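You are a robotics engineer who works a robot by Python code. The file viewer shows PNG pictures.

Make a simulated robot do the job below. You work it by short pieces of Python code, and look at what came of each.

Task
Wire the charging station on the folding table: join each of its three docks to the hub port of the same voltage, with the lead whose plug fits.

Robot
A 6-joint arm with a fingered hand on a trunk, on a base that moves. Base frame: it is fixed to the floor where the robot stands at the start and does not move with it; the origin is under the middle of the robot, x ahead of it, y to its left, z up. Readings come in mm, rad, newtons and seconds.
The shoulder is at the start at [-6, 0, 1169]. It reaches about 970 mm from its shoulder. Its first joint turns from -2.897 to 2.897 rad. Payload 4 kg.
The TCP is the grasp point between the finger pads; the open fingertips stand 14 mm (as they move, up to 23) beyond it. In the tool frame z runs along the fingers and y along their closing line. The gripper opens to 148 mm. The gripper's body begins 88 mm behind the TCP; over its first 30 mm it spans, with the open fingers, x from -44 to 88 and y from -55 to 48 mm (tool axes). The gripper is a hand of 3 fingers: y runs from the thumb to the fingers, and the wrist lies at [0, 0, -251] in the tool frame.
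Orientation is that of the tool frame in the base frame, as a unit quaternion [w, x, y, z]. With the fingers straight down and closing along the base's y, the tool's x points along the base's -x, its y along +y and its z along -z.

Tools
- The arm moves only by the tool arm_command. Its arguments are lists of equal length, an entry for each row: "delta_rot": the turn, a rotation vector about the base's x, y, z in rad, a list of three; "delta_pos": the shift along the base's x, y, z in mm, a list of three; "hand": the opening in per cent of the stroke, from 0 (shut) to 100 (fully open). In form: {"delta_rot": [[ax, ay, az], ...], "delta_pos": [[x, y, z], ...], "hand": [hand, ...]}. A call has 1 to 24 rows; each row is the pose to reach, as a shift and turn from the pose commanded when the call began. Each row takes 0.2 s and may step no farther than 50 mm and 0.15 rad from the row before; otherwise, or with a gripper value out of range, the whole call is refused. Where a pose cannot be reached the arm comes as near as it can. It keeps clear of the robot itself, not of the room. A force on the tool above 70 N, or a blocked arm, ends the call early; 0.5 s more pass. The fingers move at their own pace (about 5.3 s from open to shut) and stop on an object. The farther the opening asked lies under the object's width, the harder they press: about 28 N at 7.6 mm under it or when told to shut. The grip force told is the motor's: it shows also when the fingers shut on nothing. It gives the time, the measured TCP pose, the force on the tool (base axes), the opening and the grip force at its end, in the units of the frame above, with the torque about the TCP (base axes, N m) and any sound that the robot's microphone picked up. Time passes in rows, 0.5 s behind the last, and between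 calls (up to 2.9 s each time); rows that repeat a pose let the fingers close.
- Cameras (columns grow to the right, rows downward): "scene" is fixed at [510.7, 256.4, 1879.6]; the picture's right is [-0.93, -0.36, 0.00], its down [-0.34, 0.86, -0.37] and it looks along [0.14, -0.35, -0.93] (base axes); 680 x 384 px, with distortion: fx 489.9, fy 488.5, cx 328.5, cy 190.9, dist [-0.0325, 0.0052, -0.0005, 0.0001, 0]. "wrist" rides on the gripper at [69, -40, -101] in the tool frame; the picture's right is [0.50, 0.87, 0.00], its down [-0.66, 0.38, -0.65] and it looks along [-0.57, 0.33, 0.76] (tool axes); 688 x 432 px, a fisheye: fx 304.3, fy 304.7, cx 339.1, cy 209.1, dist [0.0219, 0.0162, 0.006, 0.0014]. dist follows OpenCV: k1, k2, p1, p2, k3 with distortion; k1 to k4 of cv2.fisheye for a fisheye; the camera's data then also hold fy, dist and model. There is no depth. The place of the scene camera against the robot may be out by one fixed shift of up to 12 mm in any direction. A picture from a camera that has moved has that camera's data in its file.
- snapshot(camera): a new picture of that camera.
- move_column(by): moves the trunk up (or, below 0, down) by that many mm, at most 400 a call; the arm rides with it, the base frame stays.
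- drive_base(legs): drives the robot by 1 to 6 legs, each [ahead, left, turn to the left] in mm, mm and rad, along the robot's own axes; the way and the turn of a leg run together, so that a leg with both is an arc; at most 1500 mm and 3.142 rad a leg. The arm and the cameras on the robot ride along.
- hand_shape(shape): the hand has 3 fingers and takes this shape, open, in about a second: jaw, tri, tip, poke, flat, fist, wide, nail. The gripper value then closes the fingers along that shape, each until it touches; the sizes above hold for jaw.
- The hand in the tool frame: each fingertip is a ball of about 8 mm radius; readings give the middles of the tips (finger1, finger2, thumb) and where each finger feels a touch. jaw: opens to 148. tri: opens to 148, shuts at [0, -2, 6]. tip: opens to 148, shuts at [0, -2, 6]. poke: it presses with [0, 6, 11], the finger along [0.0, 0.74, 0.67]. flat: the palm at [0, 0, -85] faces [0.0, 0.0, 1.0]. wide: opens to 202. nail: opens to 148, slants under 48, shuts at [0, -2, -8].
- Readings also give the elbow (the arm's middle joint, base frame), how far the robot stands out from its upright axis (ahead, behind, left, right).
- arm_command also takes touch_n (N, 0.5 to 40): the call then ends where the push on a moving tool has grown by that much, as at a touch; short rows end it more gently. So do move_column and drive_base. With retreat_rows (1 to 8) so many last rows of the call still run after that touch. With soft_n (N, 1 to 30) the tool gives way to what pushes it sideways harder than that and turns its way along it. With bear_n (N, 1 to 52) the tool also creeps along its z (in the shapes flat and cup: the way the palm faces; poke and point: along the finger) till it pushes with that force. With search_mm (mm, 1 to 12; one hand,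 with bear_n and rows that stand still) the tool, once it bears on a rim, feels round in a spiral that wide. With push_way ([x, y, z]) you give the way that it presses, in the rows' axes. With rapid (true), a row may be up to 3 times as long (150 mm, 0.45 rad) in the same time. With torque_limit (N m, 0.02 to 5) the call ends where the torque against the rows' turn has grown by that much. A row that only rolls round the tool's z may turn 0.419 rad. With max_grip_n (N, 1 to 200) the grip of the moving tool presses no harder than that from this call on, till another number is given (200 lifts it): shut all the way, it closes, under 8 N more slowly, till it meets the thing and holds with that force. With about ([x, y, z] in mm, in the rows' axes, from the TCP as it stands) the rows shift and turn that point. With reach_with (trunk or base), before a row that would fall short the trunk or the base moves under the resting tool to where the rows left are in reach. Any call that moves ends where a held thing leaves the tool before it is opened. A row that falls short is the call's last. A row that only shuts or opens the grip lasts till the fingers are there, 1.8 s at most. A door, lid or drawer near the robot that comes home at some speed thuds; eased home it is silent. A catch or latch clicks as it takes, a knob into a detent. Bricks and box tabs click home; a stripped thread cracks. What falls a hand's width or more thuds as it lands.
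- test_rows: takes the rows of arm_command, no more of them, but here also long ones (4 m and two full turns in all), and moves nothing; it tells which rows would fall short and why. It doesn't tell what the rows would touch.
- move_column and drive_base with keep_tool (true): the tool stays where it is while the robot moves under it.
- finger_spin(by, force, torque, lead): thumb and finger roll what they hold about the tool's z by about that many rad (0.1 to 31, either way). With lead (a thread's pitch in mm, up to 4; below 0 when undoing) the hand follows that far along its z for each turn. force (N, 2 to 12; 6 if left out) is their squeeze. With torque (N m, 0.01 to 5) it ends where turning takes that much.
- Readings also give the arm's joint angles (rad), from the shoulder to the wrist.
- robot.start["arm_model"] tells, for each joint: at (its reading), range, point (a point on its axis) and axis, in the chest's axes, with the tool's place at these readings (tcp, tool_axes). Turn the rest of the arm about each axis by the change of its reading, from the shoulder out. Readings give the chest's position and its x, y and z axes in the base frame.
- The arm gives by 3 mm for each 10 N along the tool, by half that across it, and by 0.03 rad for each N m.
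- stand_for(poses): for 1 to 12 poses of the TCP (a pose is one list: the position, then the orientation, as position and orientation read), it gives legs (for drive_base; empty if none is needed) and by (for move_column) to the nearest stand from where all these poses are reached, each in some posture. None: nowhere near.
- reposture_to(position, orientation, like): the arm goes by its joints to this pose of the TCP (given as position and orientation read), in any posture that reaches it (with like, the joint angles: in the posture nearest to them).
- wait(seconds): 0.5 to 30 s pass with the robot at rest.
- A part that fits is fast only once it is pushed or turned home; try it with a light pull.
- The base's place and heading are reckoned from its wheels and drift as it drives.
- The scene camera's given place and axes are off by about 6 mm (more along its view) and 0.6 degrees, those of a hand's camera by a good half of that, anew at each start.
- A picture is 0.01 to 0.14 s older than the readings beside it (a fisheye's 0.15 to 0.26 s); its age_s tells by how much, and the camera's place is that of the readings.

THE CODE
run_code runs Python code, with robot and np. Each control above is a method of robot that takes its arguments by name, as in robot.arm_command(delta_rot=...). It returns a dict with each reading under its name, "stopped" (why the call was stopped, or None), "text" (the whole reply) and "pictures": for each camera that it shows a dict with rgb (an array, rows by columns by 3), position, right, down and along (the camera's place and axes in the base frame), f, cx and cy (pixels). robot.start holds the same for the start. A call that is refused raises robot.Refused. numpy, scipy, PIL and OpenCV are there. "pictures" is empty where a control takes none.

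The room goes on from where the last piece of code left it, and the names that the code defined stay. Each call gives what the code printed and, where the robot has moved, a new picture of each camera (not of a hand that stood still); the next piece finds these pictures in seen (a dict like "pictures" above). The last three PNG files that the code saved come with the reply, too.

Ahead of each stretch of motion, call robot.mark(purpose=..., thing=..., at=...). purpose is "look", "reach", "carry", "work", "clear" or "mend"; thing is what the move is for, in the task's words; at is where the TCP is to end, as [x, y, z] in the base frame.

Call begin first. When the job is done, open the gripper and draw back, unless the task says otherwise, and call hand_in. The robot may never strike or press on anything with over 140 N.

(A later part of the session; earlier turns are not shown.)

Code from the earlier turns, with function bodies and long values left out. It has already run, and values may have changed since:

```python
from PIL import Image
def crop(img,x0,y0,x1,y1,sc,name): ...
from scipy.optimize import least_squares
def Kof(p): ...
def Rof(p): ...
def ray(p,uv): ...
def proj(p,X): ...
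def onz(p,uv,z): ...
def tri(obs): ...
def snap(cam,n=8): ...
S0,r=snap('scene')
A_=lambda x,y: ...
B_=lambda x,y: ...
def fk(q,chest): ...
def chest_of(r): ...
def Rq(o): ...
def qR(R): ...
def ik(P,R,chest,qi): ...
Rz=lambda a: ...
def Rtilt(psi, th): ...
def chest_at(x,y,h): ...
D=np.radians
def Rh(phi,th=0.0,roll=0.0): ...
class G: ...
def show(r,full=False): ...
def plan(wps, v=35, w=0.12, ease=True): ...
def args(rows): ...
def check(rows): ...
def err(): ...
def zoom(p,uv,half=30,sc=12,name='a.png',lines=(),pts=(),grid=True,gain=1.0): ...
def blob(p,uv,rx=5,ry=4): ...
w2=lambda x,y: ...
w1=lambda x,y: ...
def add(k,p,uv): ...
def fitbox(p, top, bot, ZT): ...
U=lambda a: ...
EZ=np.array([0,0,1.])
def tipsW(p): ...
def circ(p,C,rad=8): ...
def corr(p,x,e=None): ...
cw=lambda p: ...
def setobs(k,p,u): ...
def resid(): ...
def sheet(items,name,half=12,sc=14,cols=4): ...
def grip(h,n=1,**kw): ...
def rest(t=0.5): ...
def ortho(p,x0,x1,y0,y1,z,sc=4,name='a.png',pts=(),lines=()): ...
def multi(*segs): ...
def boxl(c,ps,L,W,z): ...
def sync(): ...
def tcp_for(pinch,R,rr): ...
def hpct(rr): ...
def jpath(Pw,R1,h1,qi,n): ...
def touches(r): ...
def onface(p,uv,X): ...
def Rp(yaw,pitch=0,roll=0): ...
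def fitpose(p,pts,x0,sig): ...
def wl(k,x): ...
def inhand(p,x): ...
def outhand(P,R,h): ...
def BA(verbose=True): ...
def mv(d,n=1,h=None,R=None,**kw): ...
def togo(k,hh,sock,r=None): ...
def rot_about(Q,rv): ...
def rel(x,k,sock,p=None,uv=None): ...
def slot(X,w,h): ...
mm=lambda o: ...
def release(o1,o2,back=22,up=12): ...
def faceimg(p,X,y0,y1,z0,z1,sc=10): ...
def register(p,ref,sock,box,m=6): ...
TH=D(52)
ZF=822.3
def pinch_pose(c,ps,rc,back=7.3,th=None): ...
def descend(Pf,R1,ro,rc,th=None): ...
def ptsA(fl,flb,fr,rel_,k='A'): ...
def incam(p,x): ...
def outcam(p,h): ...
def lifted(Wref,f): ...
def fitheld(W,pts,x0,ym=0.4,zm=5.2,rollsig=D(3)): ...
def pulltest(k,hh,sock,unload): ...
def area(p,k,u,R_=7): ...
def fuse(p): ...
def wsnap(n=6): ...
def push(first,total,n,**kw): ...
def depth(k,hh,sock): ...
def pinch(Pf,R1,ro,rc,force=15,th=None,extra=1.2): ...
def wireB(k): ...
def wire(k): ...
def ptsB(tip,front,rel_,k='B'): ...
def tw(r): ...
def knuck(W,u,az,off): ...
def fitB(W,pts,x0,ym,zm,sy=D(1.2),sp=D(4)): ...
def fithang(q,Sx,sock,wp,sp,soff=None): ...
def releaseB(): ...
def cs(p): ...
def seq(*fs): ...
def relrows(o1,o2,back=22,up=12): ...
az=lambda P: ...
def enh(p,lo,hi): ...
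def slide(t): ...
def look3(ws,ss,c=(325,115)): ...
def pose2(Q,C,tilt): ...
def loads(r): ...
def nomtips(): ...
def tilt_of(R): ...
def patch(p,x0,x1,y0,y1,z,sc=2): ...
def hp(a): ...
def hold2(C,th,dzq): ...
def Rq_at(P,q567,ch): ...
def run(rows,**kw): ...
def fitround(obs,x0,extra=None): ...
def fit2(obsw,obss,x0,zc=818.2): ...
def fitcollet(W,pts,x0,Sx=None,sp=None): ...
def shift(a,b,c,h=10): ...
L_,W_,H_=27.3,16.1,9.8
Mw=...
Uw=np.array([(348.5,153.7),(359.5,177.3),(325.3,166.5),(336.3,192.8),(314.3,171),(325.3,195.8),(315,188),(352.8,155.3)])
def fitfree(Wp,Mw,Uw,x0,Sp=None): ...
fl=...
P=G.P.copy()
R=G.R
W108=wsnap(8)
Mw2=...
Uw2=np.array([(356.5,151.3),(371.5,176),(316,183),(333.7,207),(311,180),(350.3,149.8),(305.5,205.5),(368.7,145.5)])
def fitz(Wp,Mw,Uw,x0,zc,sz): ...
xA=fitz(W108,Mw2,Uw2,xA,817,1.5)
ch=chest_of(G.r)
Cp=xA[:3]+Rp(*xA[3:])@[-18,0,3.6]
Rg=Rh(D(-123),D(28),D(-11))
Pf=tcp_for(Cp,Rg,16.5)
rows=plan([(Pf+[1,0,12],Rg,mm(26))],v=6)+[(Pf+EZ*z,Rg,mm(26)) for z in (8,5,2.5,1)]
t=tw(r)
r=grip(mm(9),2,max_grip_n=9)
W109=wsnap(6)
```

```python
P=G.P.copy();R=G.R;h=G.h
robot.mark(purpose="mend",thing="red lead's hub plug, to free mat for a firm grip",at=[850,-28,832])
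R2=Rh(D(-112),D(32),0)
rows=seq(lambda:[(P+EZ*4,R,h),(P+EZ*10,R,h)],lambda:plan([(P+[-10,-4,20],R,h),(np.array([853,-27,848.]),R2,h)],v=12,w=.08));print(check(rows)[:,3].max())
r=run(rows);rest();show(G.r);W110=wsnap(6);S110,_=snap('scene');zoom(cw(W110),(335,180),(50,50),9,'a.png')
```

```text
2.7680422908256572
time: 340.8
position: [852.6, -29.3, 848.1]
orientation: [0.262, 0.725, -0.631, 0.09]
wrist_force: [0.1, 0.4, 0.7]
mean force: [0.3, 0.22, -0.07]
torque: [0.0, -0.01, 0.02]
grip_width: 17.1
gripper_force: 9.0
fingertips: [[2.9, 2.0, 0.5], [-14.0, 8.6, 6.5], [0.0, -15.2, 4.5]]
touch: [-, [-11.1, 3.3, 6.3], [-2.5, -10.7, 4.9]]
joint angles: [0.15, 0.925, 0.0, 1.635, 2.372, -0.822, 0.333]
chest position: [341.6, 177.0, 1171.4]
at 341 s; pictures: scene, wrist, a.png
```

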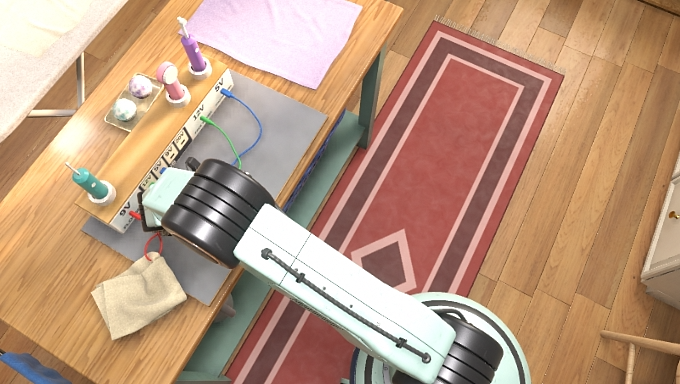

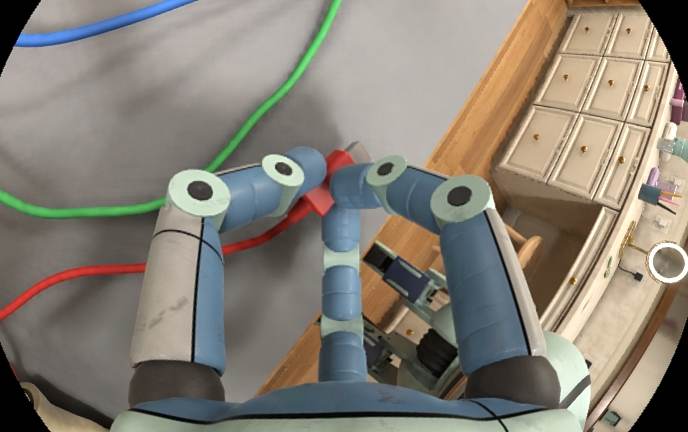

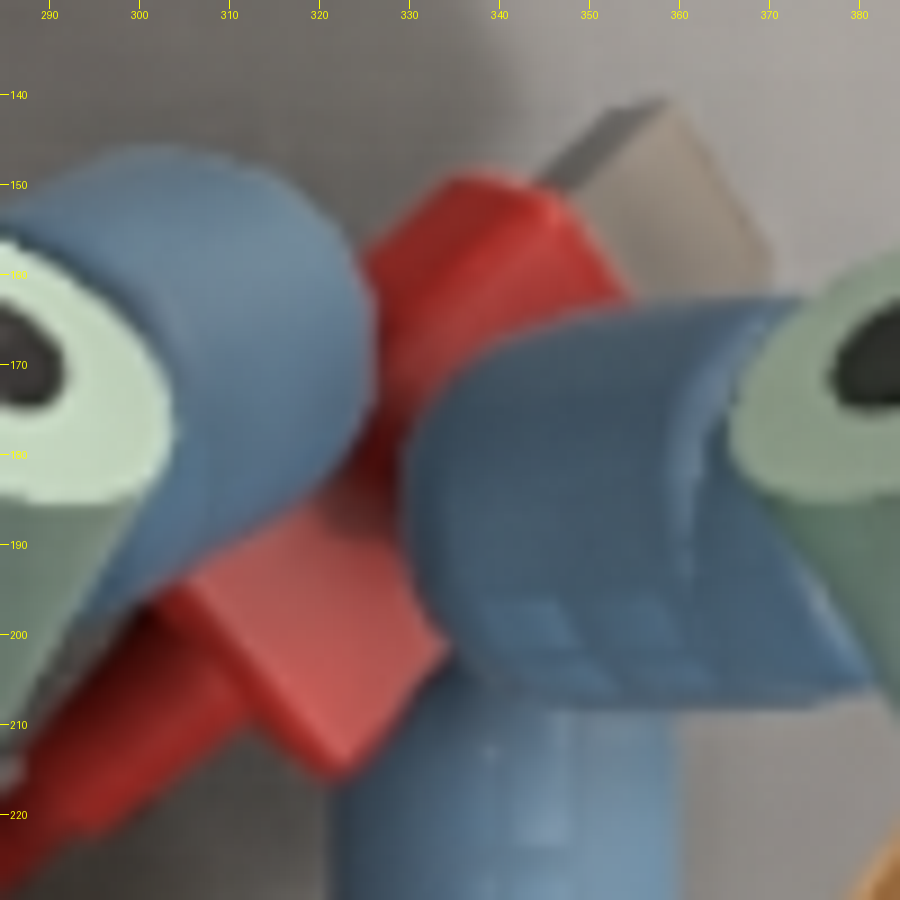

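```python
pts=[((0,W_/2,H_/2),(347,149.5)),((0,W_/2,-H_/2),(336,148)),((9.5,6,2.25),(359,140)),((9.5,-6,2.25),(371,157.5)),((-L_,-W_/2,H_/2),(322.5,218)),((-L_-10,0,0),(290.5,218))]
mid=tipsW(W110)[1:].mean(0);x0=np.r_[mid+U(D(-112))*17-EZ*5,D(-112),0,0]
x=fitheld(W110,pts,x0,rollsig=D(6));x=fitheld(W110,pts,x,rollsig=D(6));print(x[:3],np.degrees(x[3:]));hA=inhand(W110,x)
Rl=Rp(x[3]-D(4),0,0)@Rp(*x[3:]).T@G.R;xx=outhand(G.P,Rl,hA);Pl=G.P+EZ*(812.7+4.9-xx[2]);print(Pl)
r=run(plan([(Pl+EZ*5,Rl,G.h)],v=6)+[(Pl+EZ*z,Rl,G.h) for z in (2.5,.5,-1.5,-3)],touch_n=2.5);xx=outhand(np.array(r['position']),Rq(r['orientation']),hA);print(xx[:3],np.degrees(xx[3:]),tw(r))
cA=xx[:3]+Rp(*xx[3:])@[-L_/2,0,0];Pf,R1=pinch_pose(cA,xx[3],15.6,back=7)
r=run(seq(lambda:[(G.P,G.R,mm(24))],lambda:plan([(Pf+EZ*9,R1,mm(27))],w=.1)));rest();W111=wsnap(6);zoom(cw(W111),(330,180),(50,50),9,'a.png',lines=wl('A',xx))
```

```text
res [-0.9  1.2 -0.9 -0.7  0.6 -0.4  0.4  1.1 -0.4 -0.8  1.2 -0.1] mid in plug [-17.79  -0.41   4.5 ]
res [-0.8  1.1 -0.9 -0.6  0.5 -0.4  0.3  1.1 -0.3 -0.9  1.3 -0.1] mid in plug [-17.84  -0.46   4.42]
[847.66 -42.56 833.65] [-111.27    3.42    0.64]
[853.   -27.   831.01]
STOPPED: stopped in row 6: the force on the tool changed by as much as was asked; the commanded pose now lies on the row's line, as far along as the tool got
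[847.07 -42.28 815.53] [-115.22   -0.01    0.3 ] [[851.87 -31.71 830.54]
 [841.6  -20.32 819.13]
 [866.86 -31.55 820.75]]
at 345 s; pictures: scene, wrist, a.png
```

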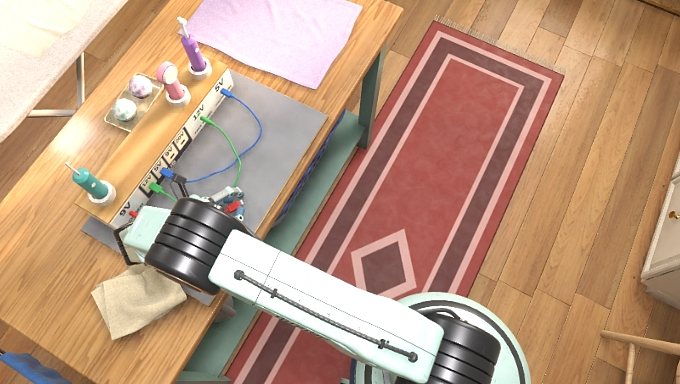

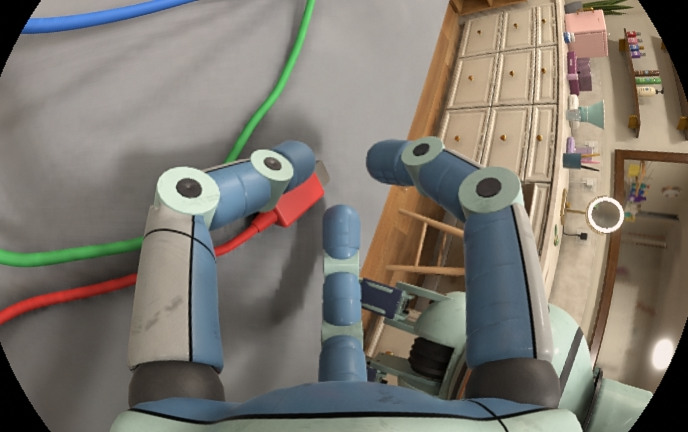

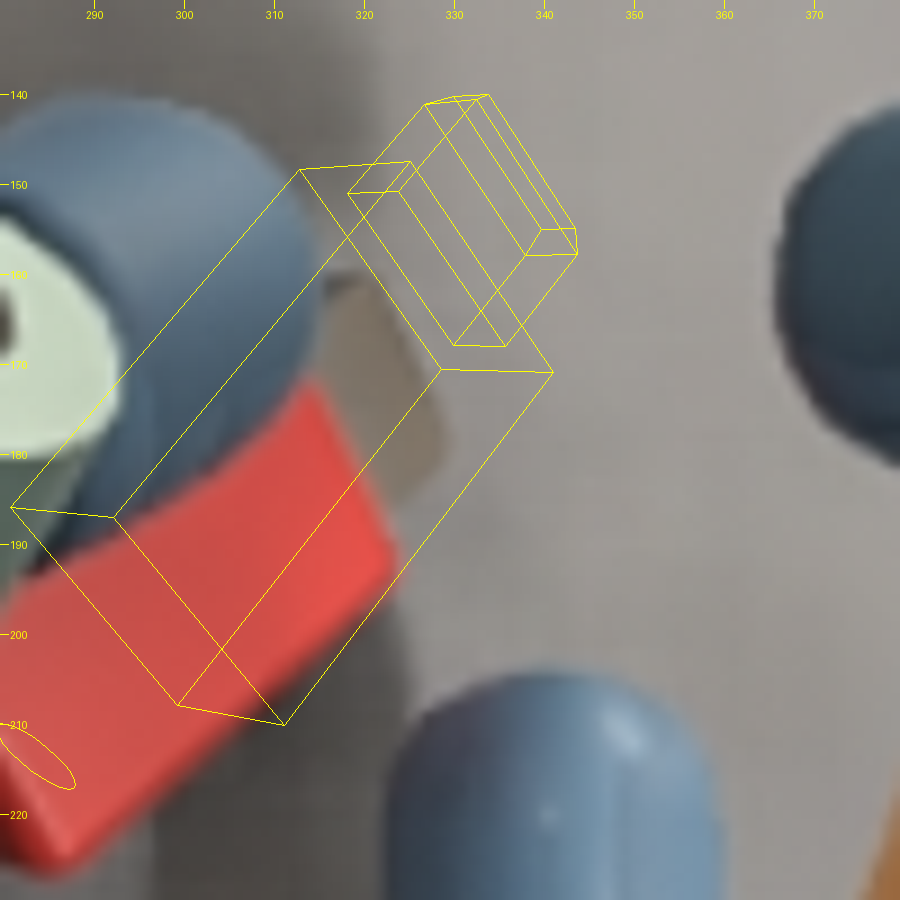

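```python
print(Mw,Uw)
W112=wsnap();S112,_=snap('scene')
zoom(W112,(305,195),(75,60),6,'a.png')
Image.fromarray(S112['rgb']).resize((1360,768),Image.BICUBIC).save('b.png')
Image.fromarray(W112['rgb']).resize((1376,864),Image.BICUBIC).save('c.png')
```

```text
[[  0.     8.05   4.9 ]
 [  0.    -8.05   4.9 ]
 [-27.3    8.05   4.9 ]
 [-27.3   -8.05   4.9 ]
 [-27.3    8.05  -4.9 ]
 [-27.3   -8.05  -4.9 ]
 [-37.3    0.     0.  ]
 [  9.5    6.     2.25]] [[348.5 153.7]
 [359.5 177.3]
 [325.3 166.5]
 [336.3 192.8]
 [314.3 171. ]
 [325.3 195.8]
 [315.  188. ]
 [352.8 155.3]]
at 345 s; pictures: a.png, b.png, c.png
```

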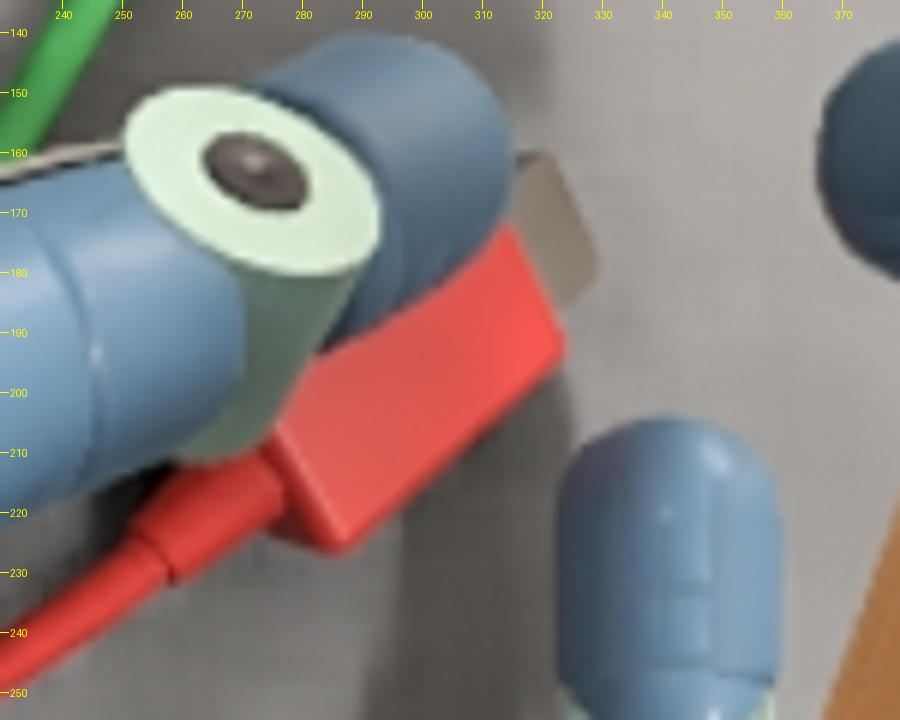

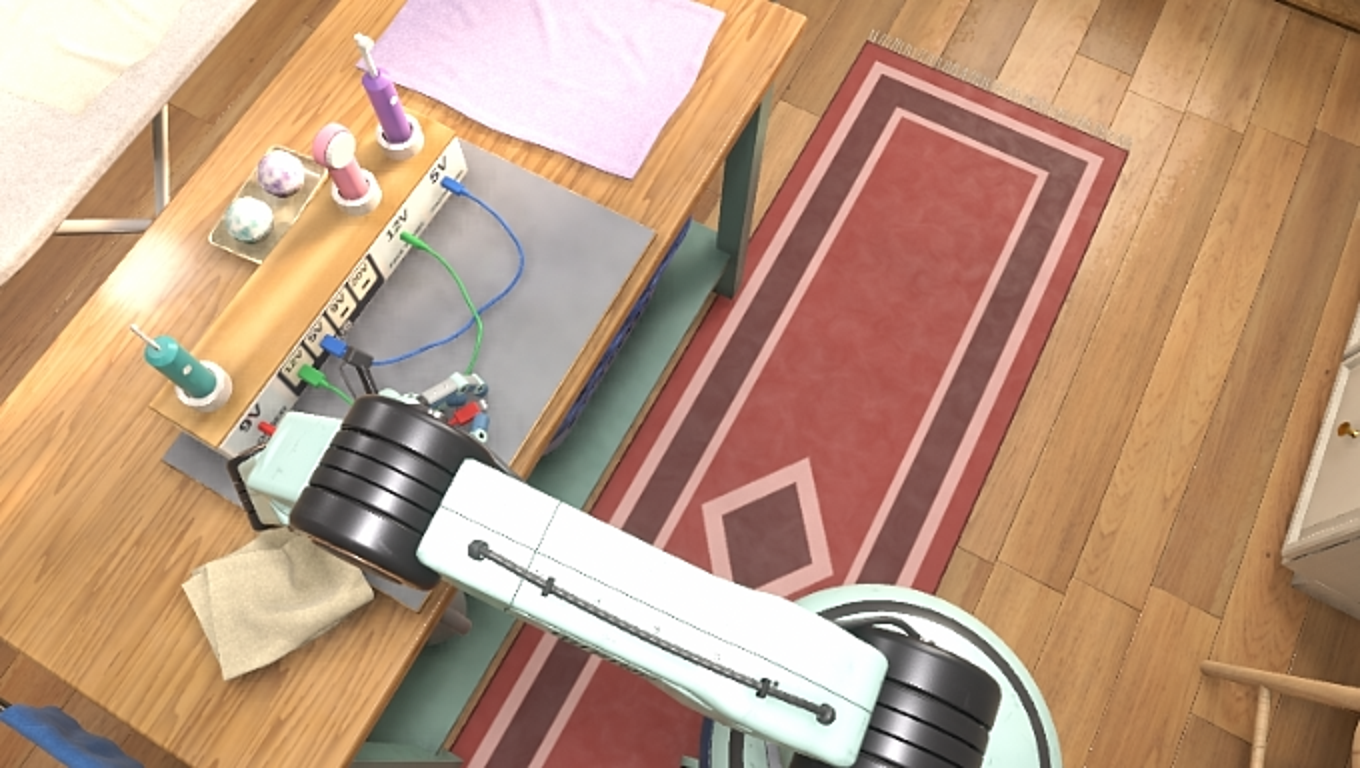

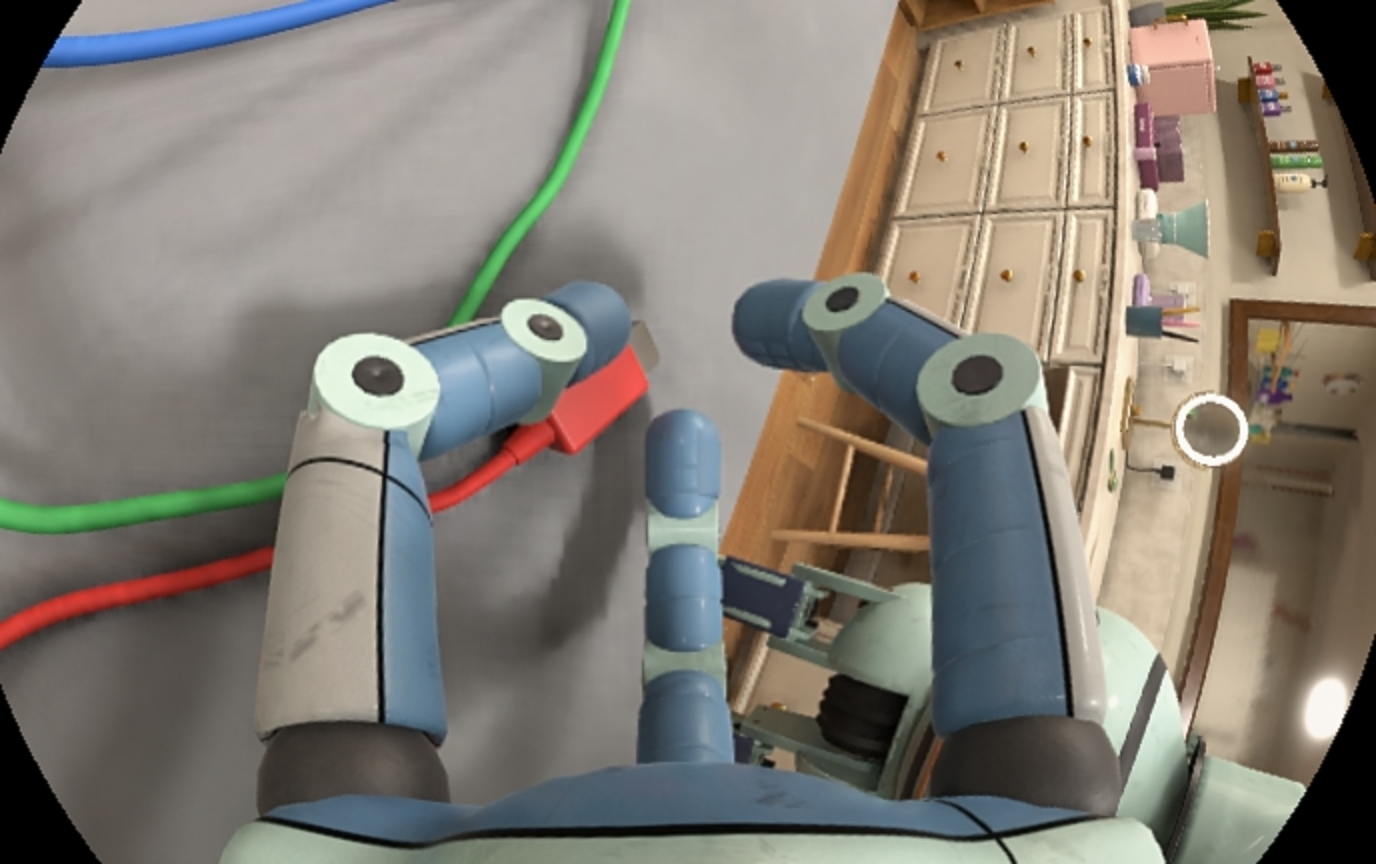

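```python
Mw=np.array([(0,-8.05,4.9),(-27.3,-8.05,4.9),(9.5,6,2.25),(9.5,-6,2.25),(-37.3,0,0),(-27.3,-8.05,-4.9)],float)
Uw=np.array([(324.3,193),(286.5,227.3),(320.5,159.5),(330,179),(255.5,227),(275,222)],float)
xa=fitz(W112,Mw[:5],Uw[:5],np.array([853,-27,817.6,D(-127),0,0]),812.7,.5)
def fit3(Wp,M,Uv,x0):
    def f(x):
        return ((proj(cw(Wp),np.r_[x[:2],817.6]+M@Rp(x[2],0,0).T)-Uv)).ravel()
    o=least_squares(f,x0);print(o.x[:2],np.degrees(o.x[2]),o.fun.round(1));return np.r_[o.x[:2],817.6,o.x[2],0,0]
xb=fit3(W112,Mw[:5],Uw[:5],[853,-27,D(-127)])
print(np.degrees(TH),ZF,G.P,G.h,tipsW(W112))
def boxlines(x):
    Rr=Rp(*x[3:6]);out=[]
    for z in (4.9,-4.9):
        out.append(x[:3]+np.array([(0,8.05,z),(0,-8.05,z),(-27.3,-8.05,z),(-27.3,8.05,z),(0,8.05,z)])@Rr.T)
    out.append(x[:3]+np.array([(0,6,2.25),(9.5,6,2.25),(9.5,-6,2.25),(0,-6,2.25)])@Rr.T)
    out.append(x[:3]+np.array([(-27.3,0,0),(-37.3,0,0)])@Rr.T)
    return out
zoom(cw(W112),(295,195),(55,45),8,'a.png',lines=boxlines(xb))
zoom(cs(S112),(233,208),(30,25),14,'b.png',lines=boxlines(xb))
```

```text
[854.51 -28.54 816.92] [-127.66    3.14   -3.61] [-0.4 -0.  -0.2  0.7 -0.5 -0.7  0.7  0.5  0.5 -0.5 -0. ]
[854.76 -28.8 ] -126.14977949575628 [-0.  -0.  -1.1  1.2  1.1 -1.1  1.2 -0.5 -0.4  0.3]
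52.0 822.3 [855.83 -23.67 841.14] 18.243243243243242 [[848.82 -40.4  856.84]
 [839.76 -14.35 831.43]
 [873.51 -29.94 831.09]]
at 345 s; pictures: a.png, b.png
```

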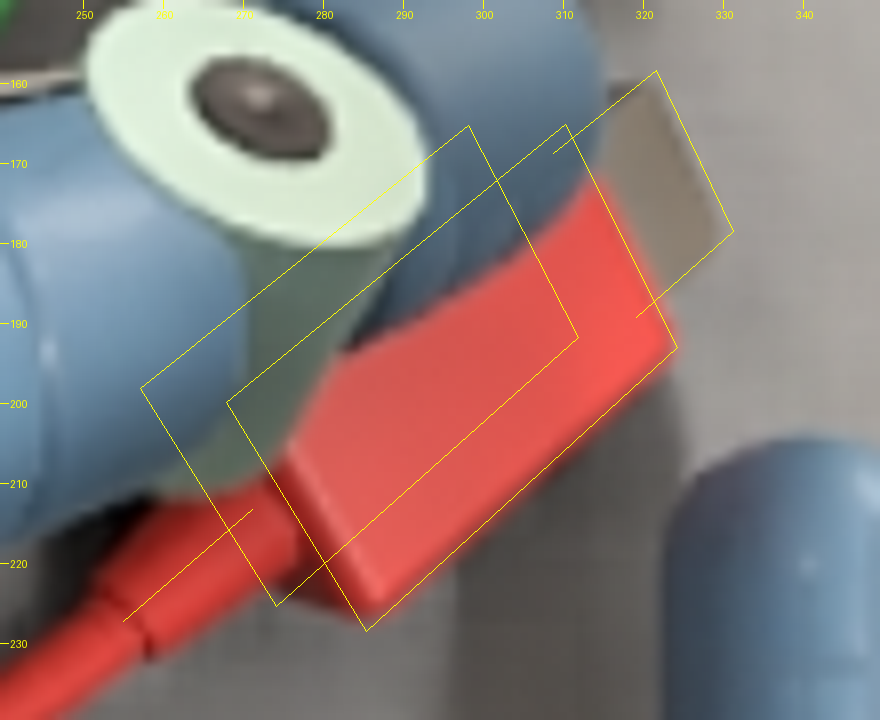

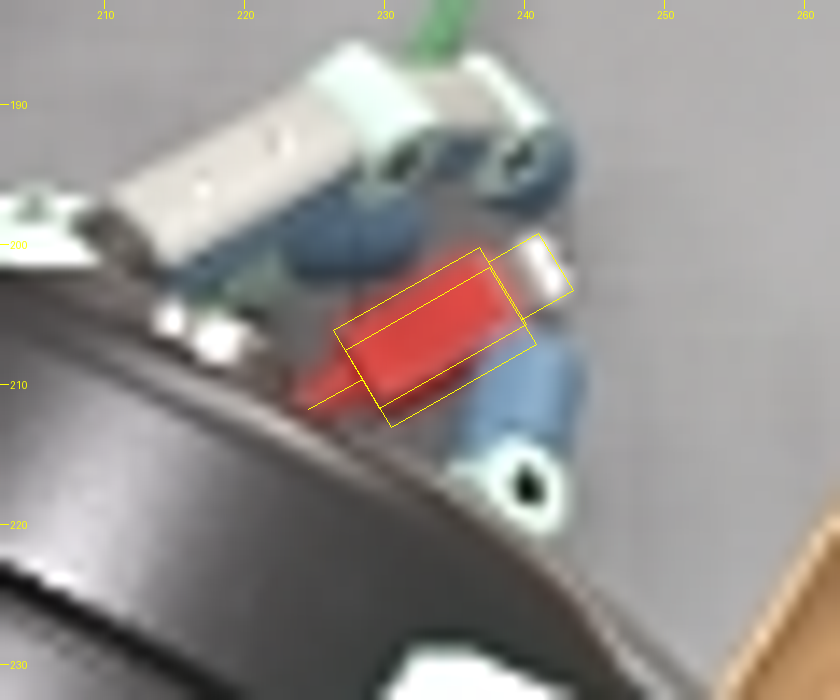

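```python
for uv in [(310,5),(295,50),(272,95),(250,125),(232,160),(140,243),(100,251),(50,256),(5,258)]: print('green',onz(cw(W112),uv,814.7).round(1))
for uv in [(218,249),(135,280),(90,290),(40,301),(3,316)]: print('red',onz(cw(W112),uv,814.7).round(1))
ps=D(-126.5);c=np.array([854.65,-28.7,0])-U(ps)*13.65
Pf,R1=pinch_pose(c,ps,15.6,back=7);print(Pf)
dz=(21.5-15.6)/2*np.sin(TH)
rows=plan([(Pf+EZ*(dz+10),R1,mm(21.5))],v=8,w=.08)
print(len(rows),rows[-1][0],mm(21.5),hpct(21.5),mm(27))
print(robot.test_rows(**args(rows))['text'])
print(G.r['joint angles'])
```

```text
green [ 888.9 -115.5  814.7]
green [886.3 -85.6 814.7]
green [888.5 -57.8 814.7]
green [893.3 -40.1 814.7]
green [895.7 -22.8 814.7]
green [922.5  19.8 814.7]
green [936.7  26.4 814.7]
green [954.2  32.7 814.7]
green [969.8  37.3 814.7]
red [889.7  14.7 814.7]
red [921.1  34.4 814.7]
red [937.5  41.7 814.7]
red [955.2  49.7 814.7]
red [967.8  58.2 814.7]
[866.89 -12.16 832.14]
3 [866.89 -12.16 844.47] 14.527027027027026 18.243243243243242 18.243243243243242
every row is in reach
fingertips at the last pose, as now bent (base frame): [[856.0, -26.0, 859.0], [853.0, 1.0, 834.0], [882.0, -21.0, 834.0]]
[0.037, 1.114, 0.0, 1.429, 2.25, -1.183, 0.513]
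at 345 s; pictures: scene, wrist
```

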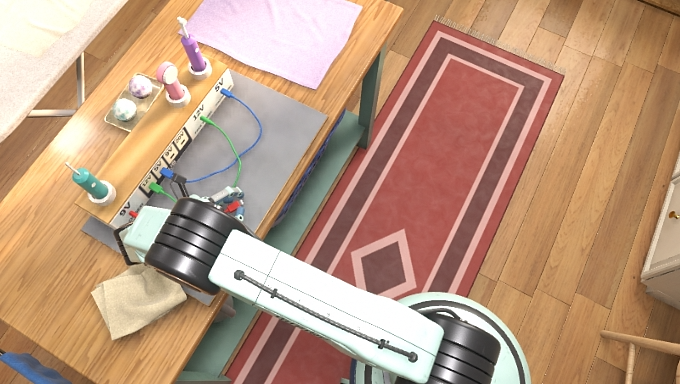

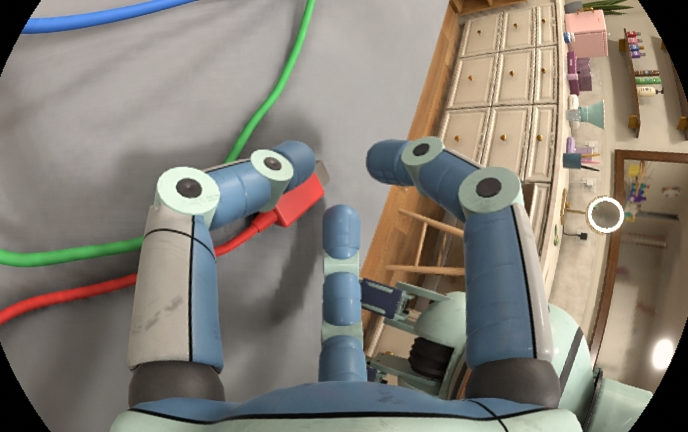

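```python
robot.mark(purpose="mend",thing="red lead's flat plug",at=[float(v) for v in Pf])
h=G.h
rows=plan([(Pf+EZ*(dz+8)+U(ps)*3,R1,h),(Pf+EZ*(dz+7),R1,h)],v=6,w=.07)
r=run(rows)
W113=wsnap();print(tipsW(W113))
zoom(cw(W113),(325,180),(65,50),7,'a.png',lines=boxlines(xb))
```

```text
[[856.53 -25.52 856.12]
 [852.89   1.72 830.6 ]
 [882.84 -20.3  830.36]]
at 346 s; pictures: scene, wrist, a.png
```

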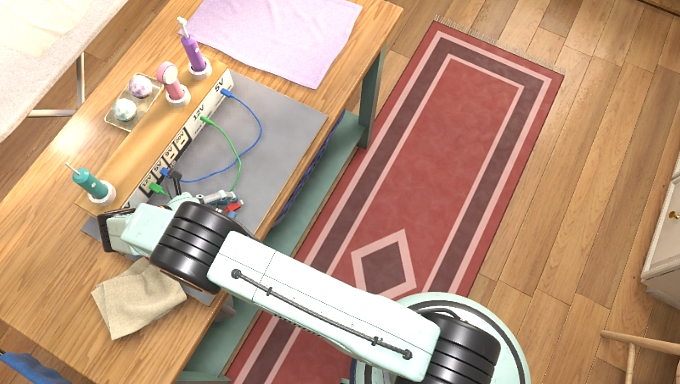

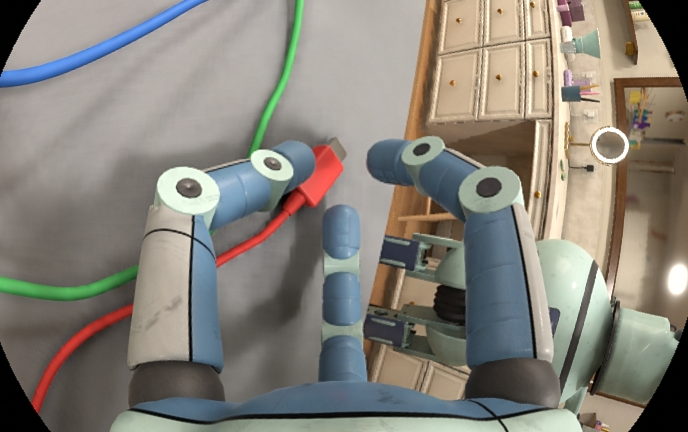

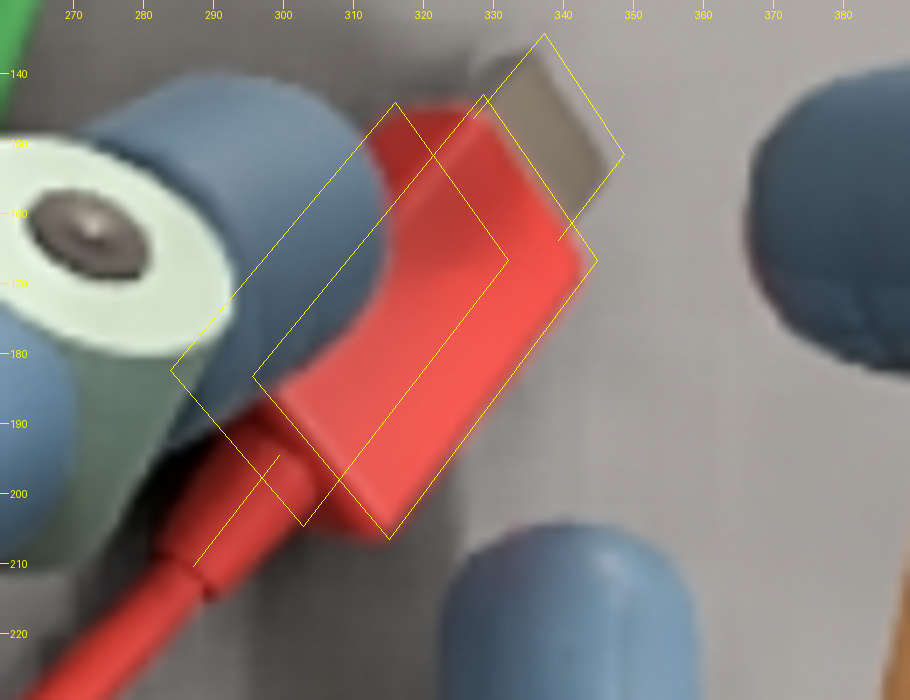

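```python
r,t=descend(Pf,R1,21.5,15.6)
if t[1:,2].max()<823.5:
    r=pinch(Pf,R1,21.5,15.6,force=18)
W114=wsnap();print(tipsW(W114))
zoom(cw(W114),(335,175),(65,50),7,'a.png',lines=boxlines(xb))
```

```text
STOPPED: stopped in row 6: the force on the tool changed by as much as was asked; the commanded pose now lies on the row's line, as far along as the tool got
tips [[853.31   1.81 821.3 ]
 [883.85 -19.14 822.45]] touch [None, None, array([881.2, -22.9, 811. ])] TCP-Pf [1.11 1.36 1.06]
time: 350.5
position: [866.5, -11.1, 830.0]
orientation: [-0.428, -0.6, 0.671, -0.088]
wrist_force: [-0.3, -0.2, 2.8]
mean force: [-0.6, 0.35, 2.74]
torque: [-0.04, 0.02, 0.01]
grip_width: 21.1
gripper_force: 17.6
fingertips: [[0.3, -0.4, -2.5], [-10.4, 9.2, 4.0], [-0.3, -16.1, 4.4]]
touch: [[-6.2, 2.9, 4.4], [-9.0, 3.7, 3.9], [-2.1, -11.3, 4.1]]
joint angles: [0.047, 1.229, 0.0, 1.187, 2.412, -1.347, 0.494]
chest position: [341.4, 177.0, 1171.4]
[array([861.4,  -8.6, 824.2]), array([860.7,  -6. , 822.9]), array([874.3, -15.2, 821.6])]
[[867.79 -10.74 831.84]
 [855.39  -4.5  824.35]
 [878.32 -18.83 820.96]]
at 350 s; pictures: scene, wrist, a.png
```

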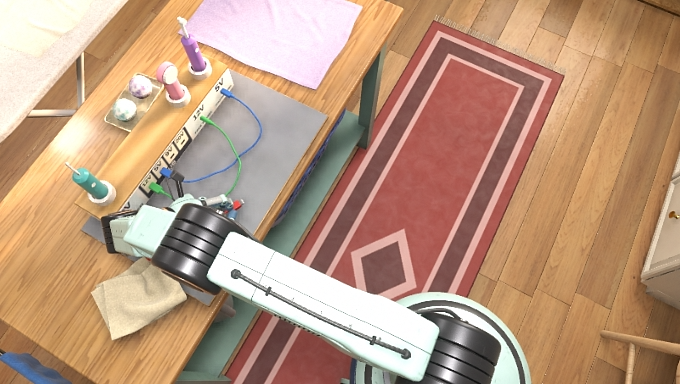

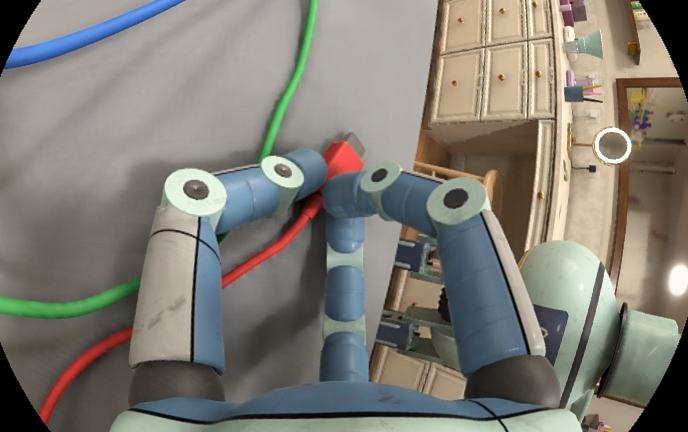

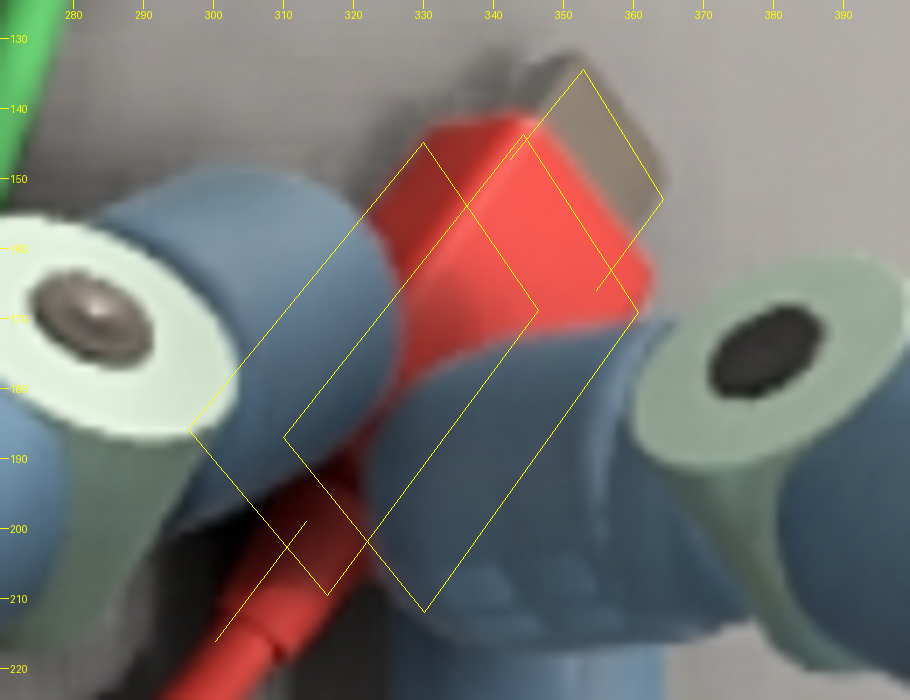

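```python
pts=ptsA((345.3,139.5),(330.3,142.5),(364,165),None)+[((9.5,6,2.25),(353.3,130.7)),((9.5,-6,2.25),(366,149.5))]
xh=fitheld(W114,pts,xb.copy(),rollsig=D(8));print(xh[:3],np.degrees(xh[3:]))
zoom(cw(W114),(340,165),(45,40),10,'a.png',lines=boxlines(xh))
S114,_=snap('scene')
ortho(cs(S114),800,1100,20,420,812,sc=3,name='b.png')
ortho(cs(S0),800,1100,20,420,812,sc=3,name='c.png')
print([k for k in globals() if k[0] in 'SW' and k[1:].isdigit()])
```

```text
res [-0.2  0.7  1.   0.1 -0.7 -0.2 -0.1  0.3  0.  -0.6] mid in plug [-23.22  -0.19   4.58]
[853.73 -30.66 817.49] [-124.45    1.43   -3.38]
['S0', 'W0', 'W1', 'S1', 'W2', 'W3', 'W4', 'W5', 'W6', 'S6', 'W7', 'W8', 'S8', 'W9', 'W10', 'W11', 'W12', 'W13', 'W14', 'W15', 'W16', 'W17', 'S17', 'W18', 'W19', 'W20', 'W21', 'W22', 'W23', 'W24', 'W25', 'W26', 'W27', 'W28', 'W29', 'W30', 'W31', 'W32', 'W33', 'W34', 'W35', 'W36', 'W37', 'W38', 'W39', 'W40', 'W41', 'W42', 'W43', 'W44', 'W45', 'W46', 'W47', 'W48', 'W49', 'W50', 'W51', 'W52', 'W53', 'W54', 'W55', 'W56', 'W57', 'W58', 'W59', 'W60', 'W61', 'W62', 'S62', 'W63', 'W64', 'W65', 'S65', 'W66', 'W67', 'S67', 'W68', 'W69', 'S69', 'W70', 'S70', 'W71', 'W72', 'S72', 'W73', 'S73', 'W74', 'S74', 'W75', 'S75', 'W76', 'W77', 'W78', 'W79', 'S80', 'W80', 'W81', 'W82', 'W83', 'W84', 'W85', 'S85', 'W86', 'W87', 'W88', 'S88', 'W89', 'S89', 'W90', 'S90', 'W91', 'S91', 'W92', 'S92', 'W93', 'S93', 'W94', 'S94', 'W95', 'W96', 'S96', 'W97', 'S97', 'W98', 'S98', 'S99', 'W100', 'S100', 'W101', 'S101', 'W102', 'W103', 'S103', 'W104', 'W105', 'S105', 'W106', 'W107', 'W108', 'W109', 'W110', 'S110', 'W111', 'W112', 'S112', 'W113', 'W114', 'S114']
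at 350 s; pictures: a.png, b.png, c.png
```

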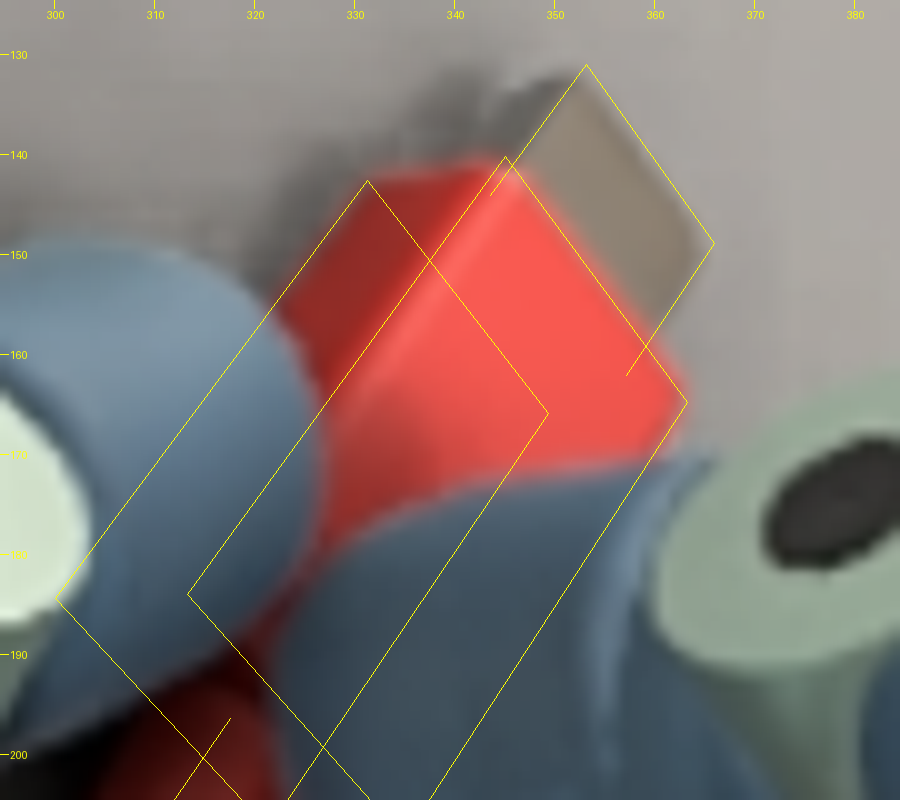

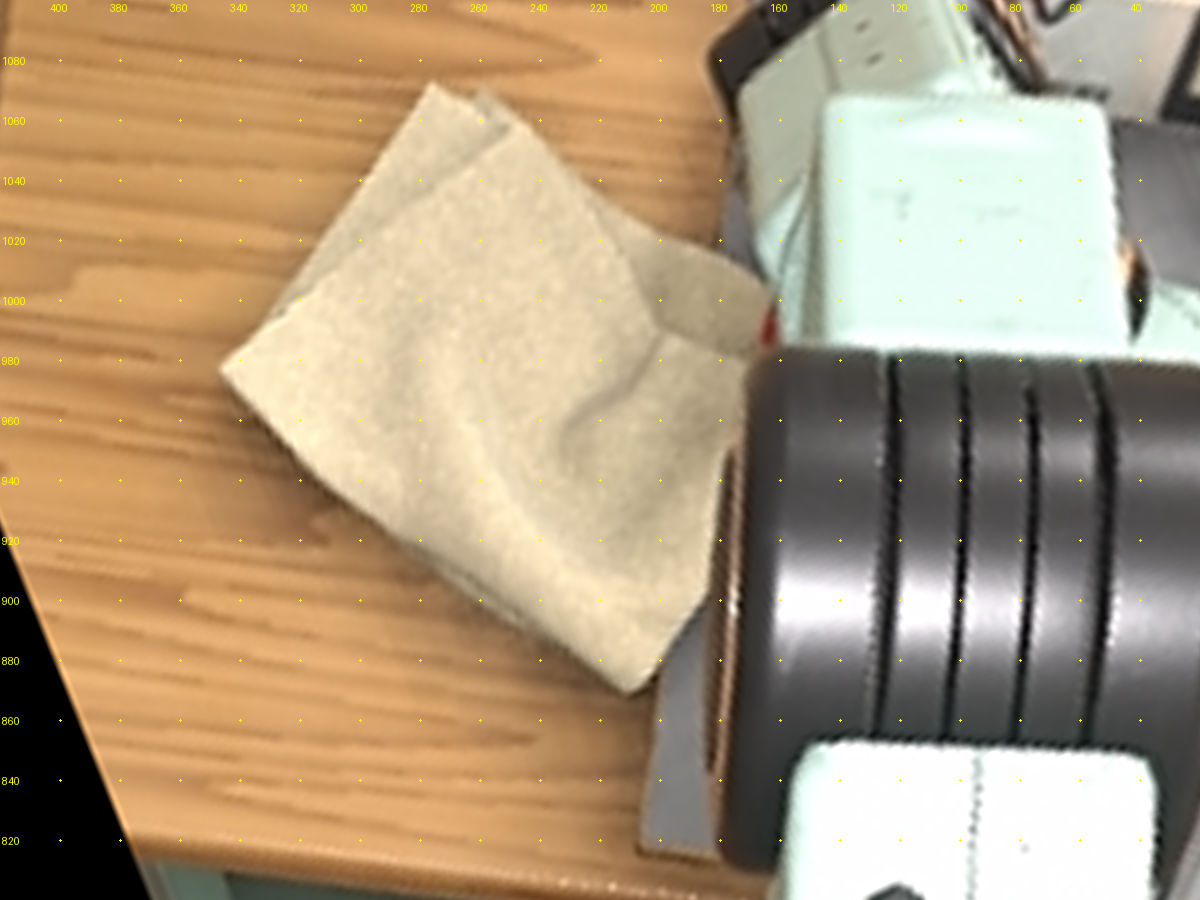

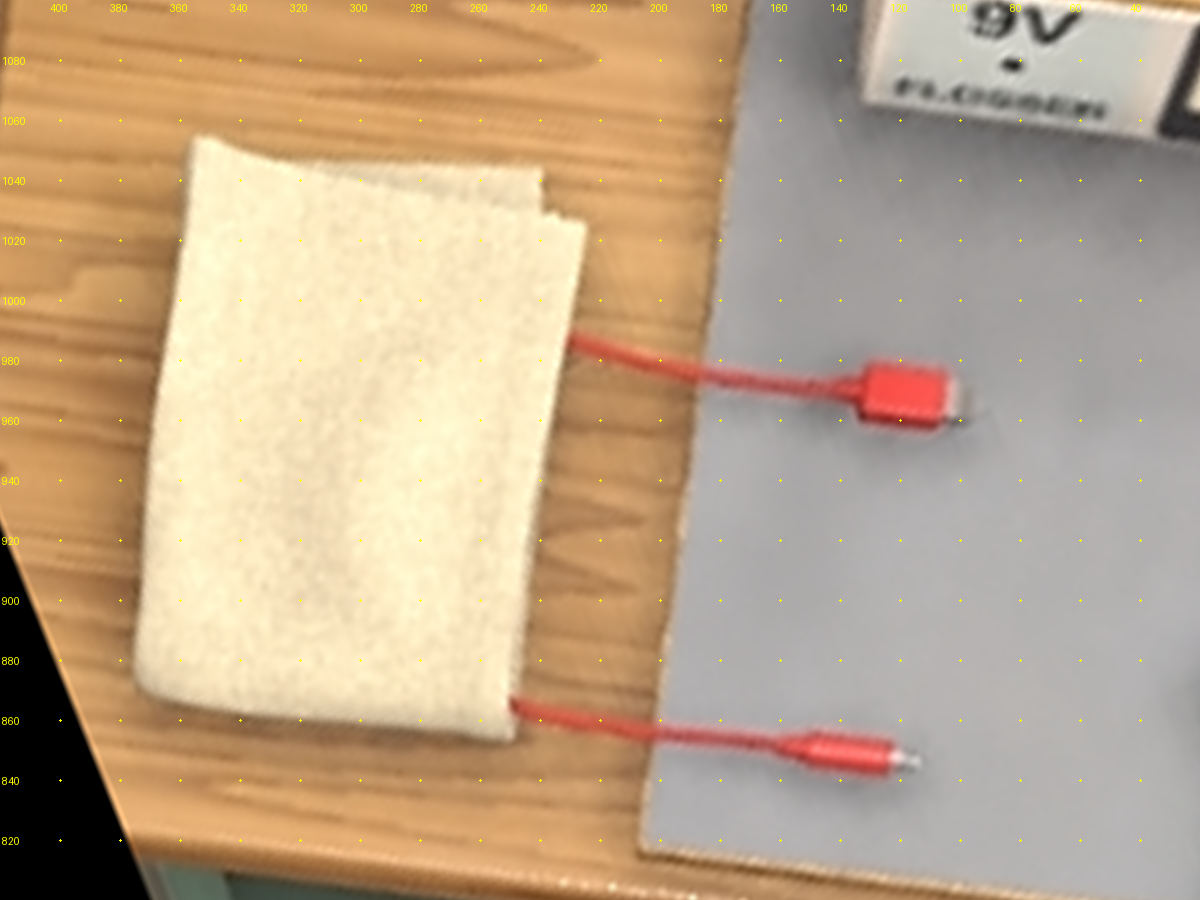

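```python
hA=inhand(W114,xh)
ims=[Image.fromarray(globals()[k]['rgb']) for k in ('W96','W98','W101','W103')]
m=Image.new('RGB',(1376,864))
for i,im in enumerate(ims): m.paste(im,(688*(i%2),432*(i//2)))
m.save('a.png')
ims=[Image.fromarray(globals()[k]['rgb']).crop((60,140,290,350)).resize((460,420),Image.BICUBIC) for k in ('S93','S99','S101','S103','S105','S110')]
m=Image.new('RGB',(1380,840))
for i,im in enumerate(ims): m.paste(im,(460*(i%3),420*(i//3)))
m.save('b.png')
ims=[Image.fromarray(globals()[k]['rgb']) for k in ('W102','W104','W105','W106')]
m=Image.new('RGB',(1376,864))
for i,im in enumerate(ims): m.paste(im,(688*(i%2),432*(i//2)))
m.save('c.png')
```

```text
at 350 s; pictures: a.png, b.png, c.png
```

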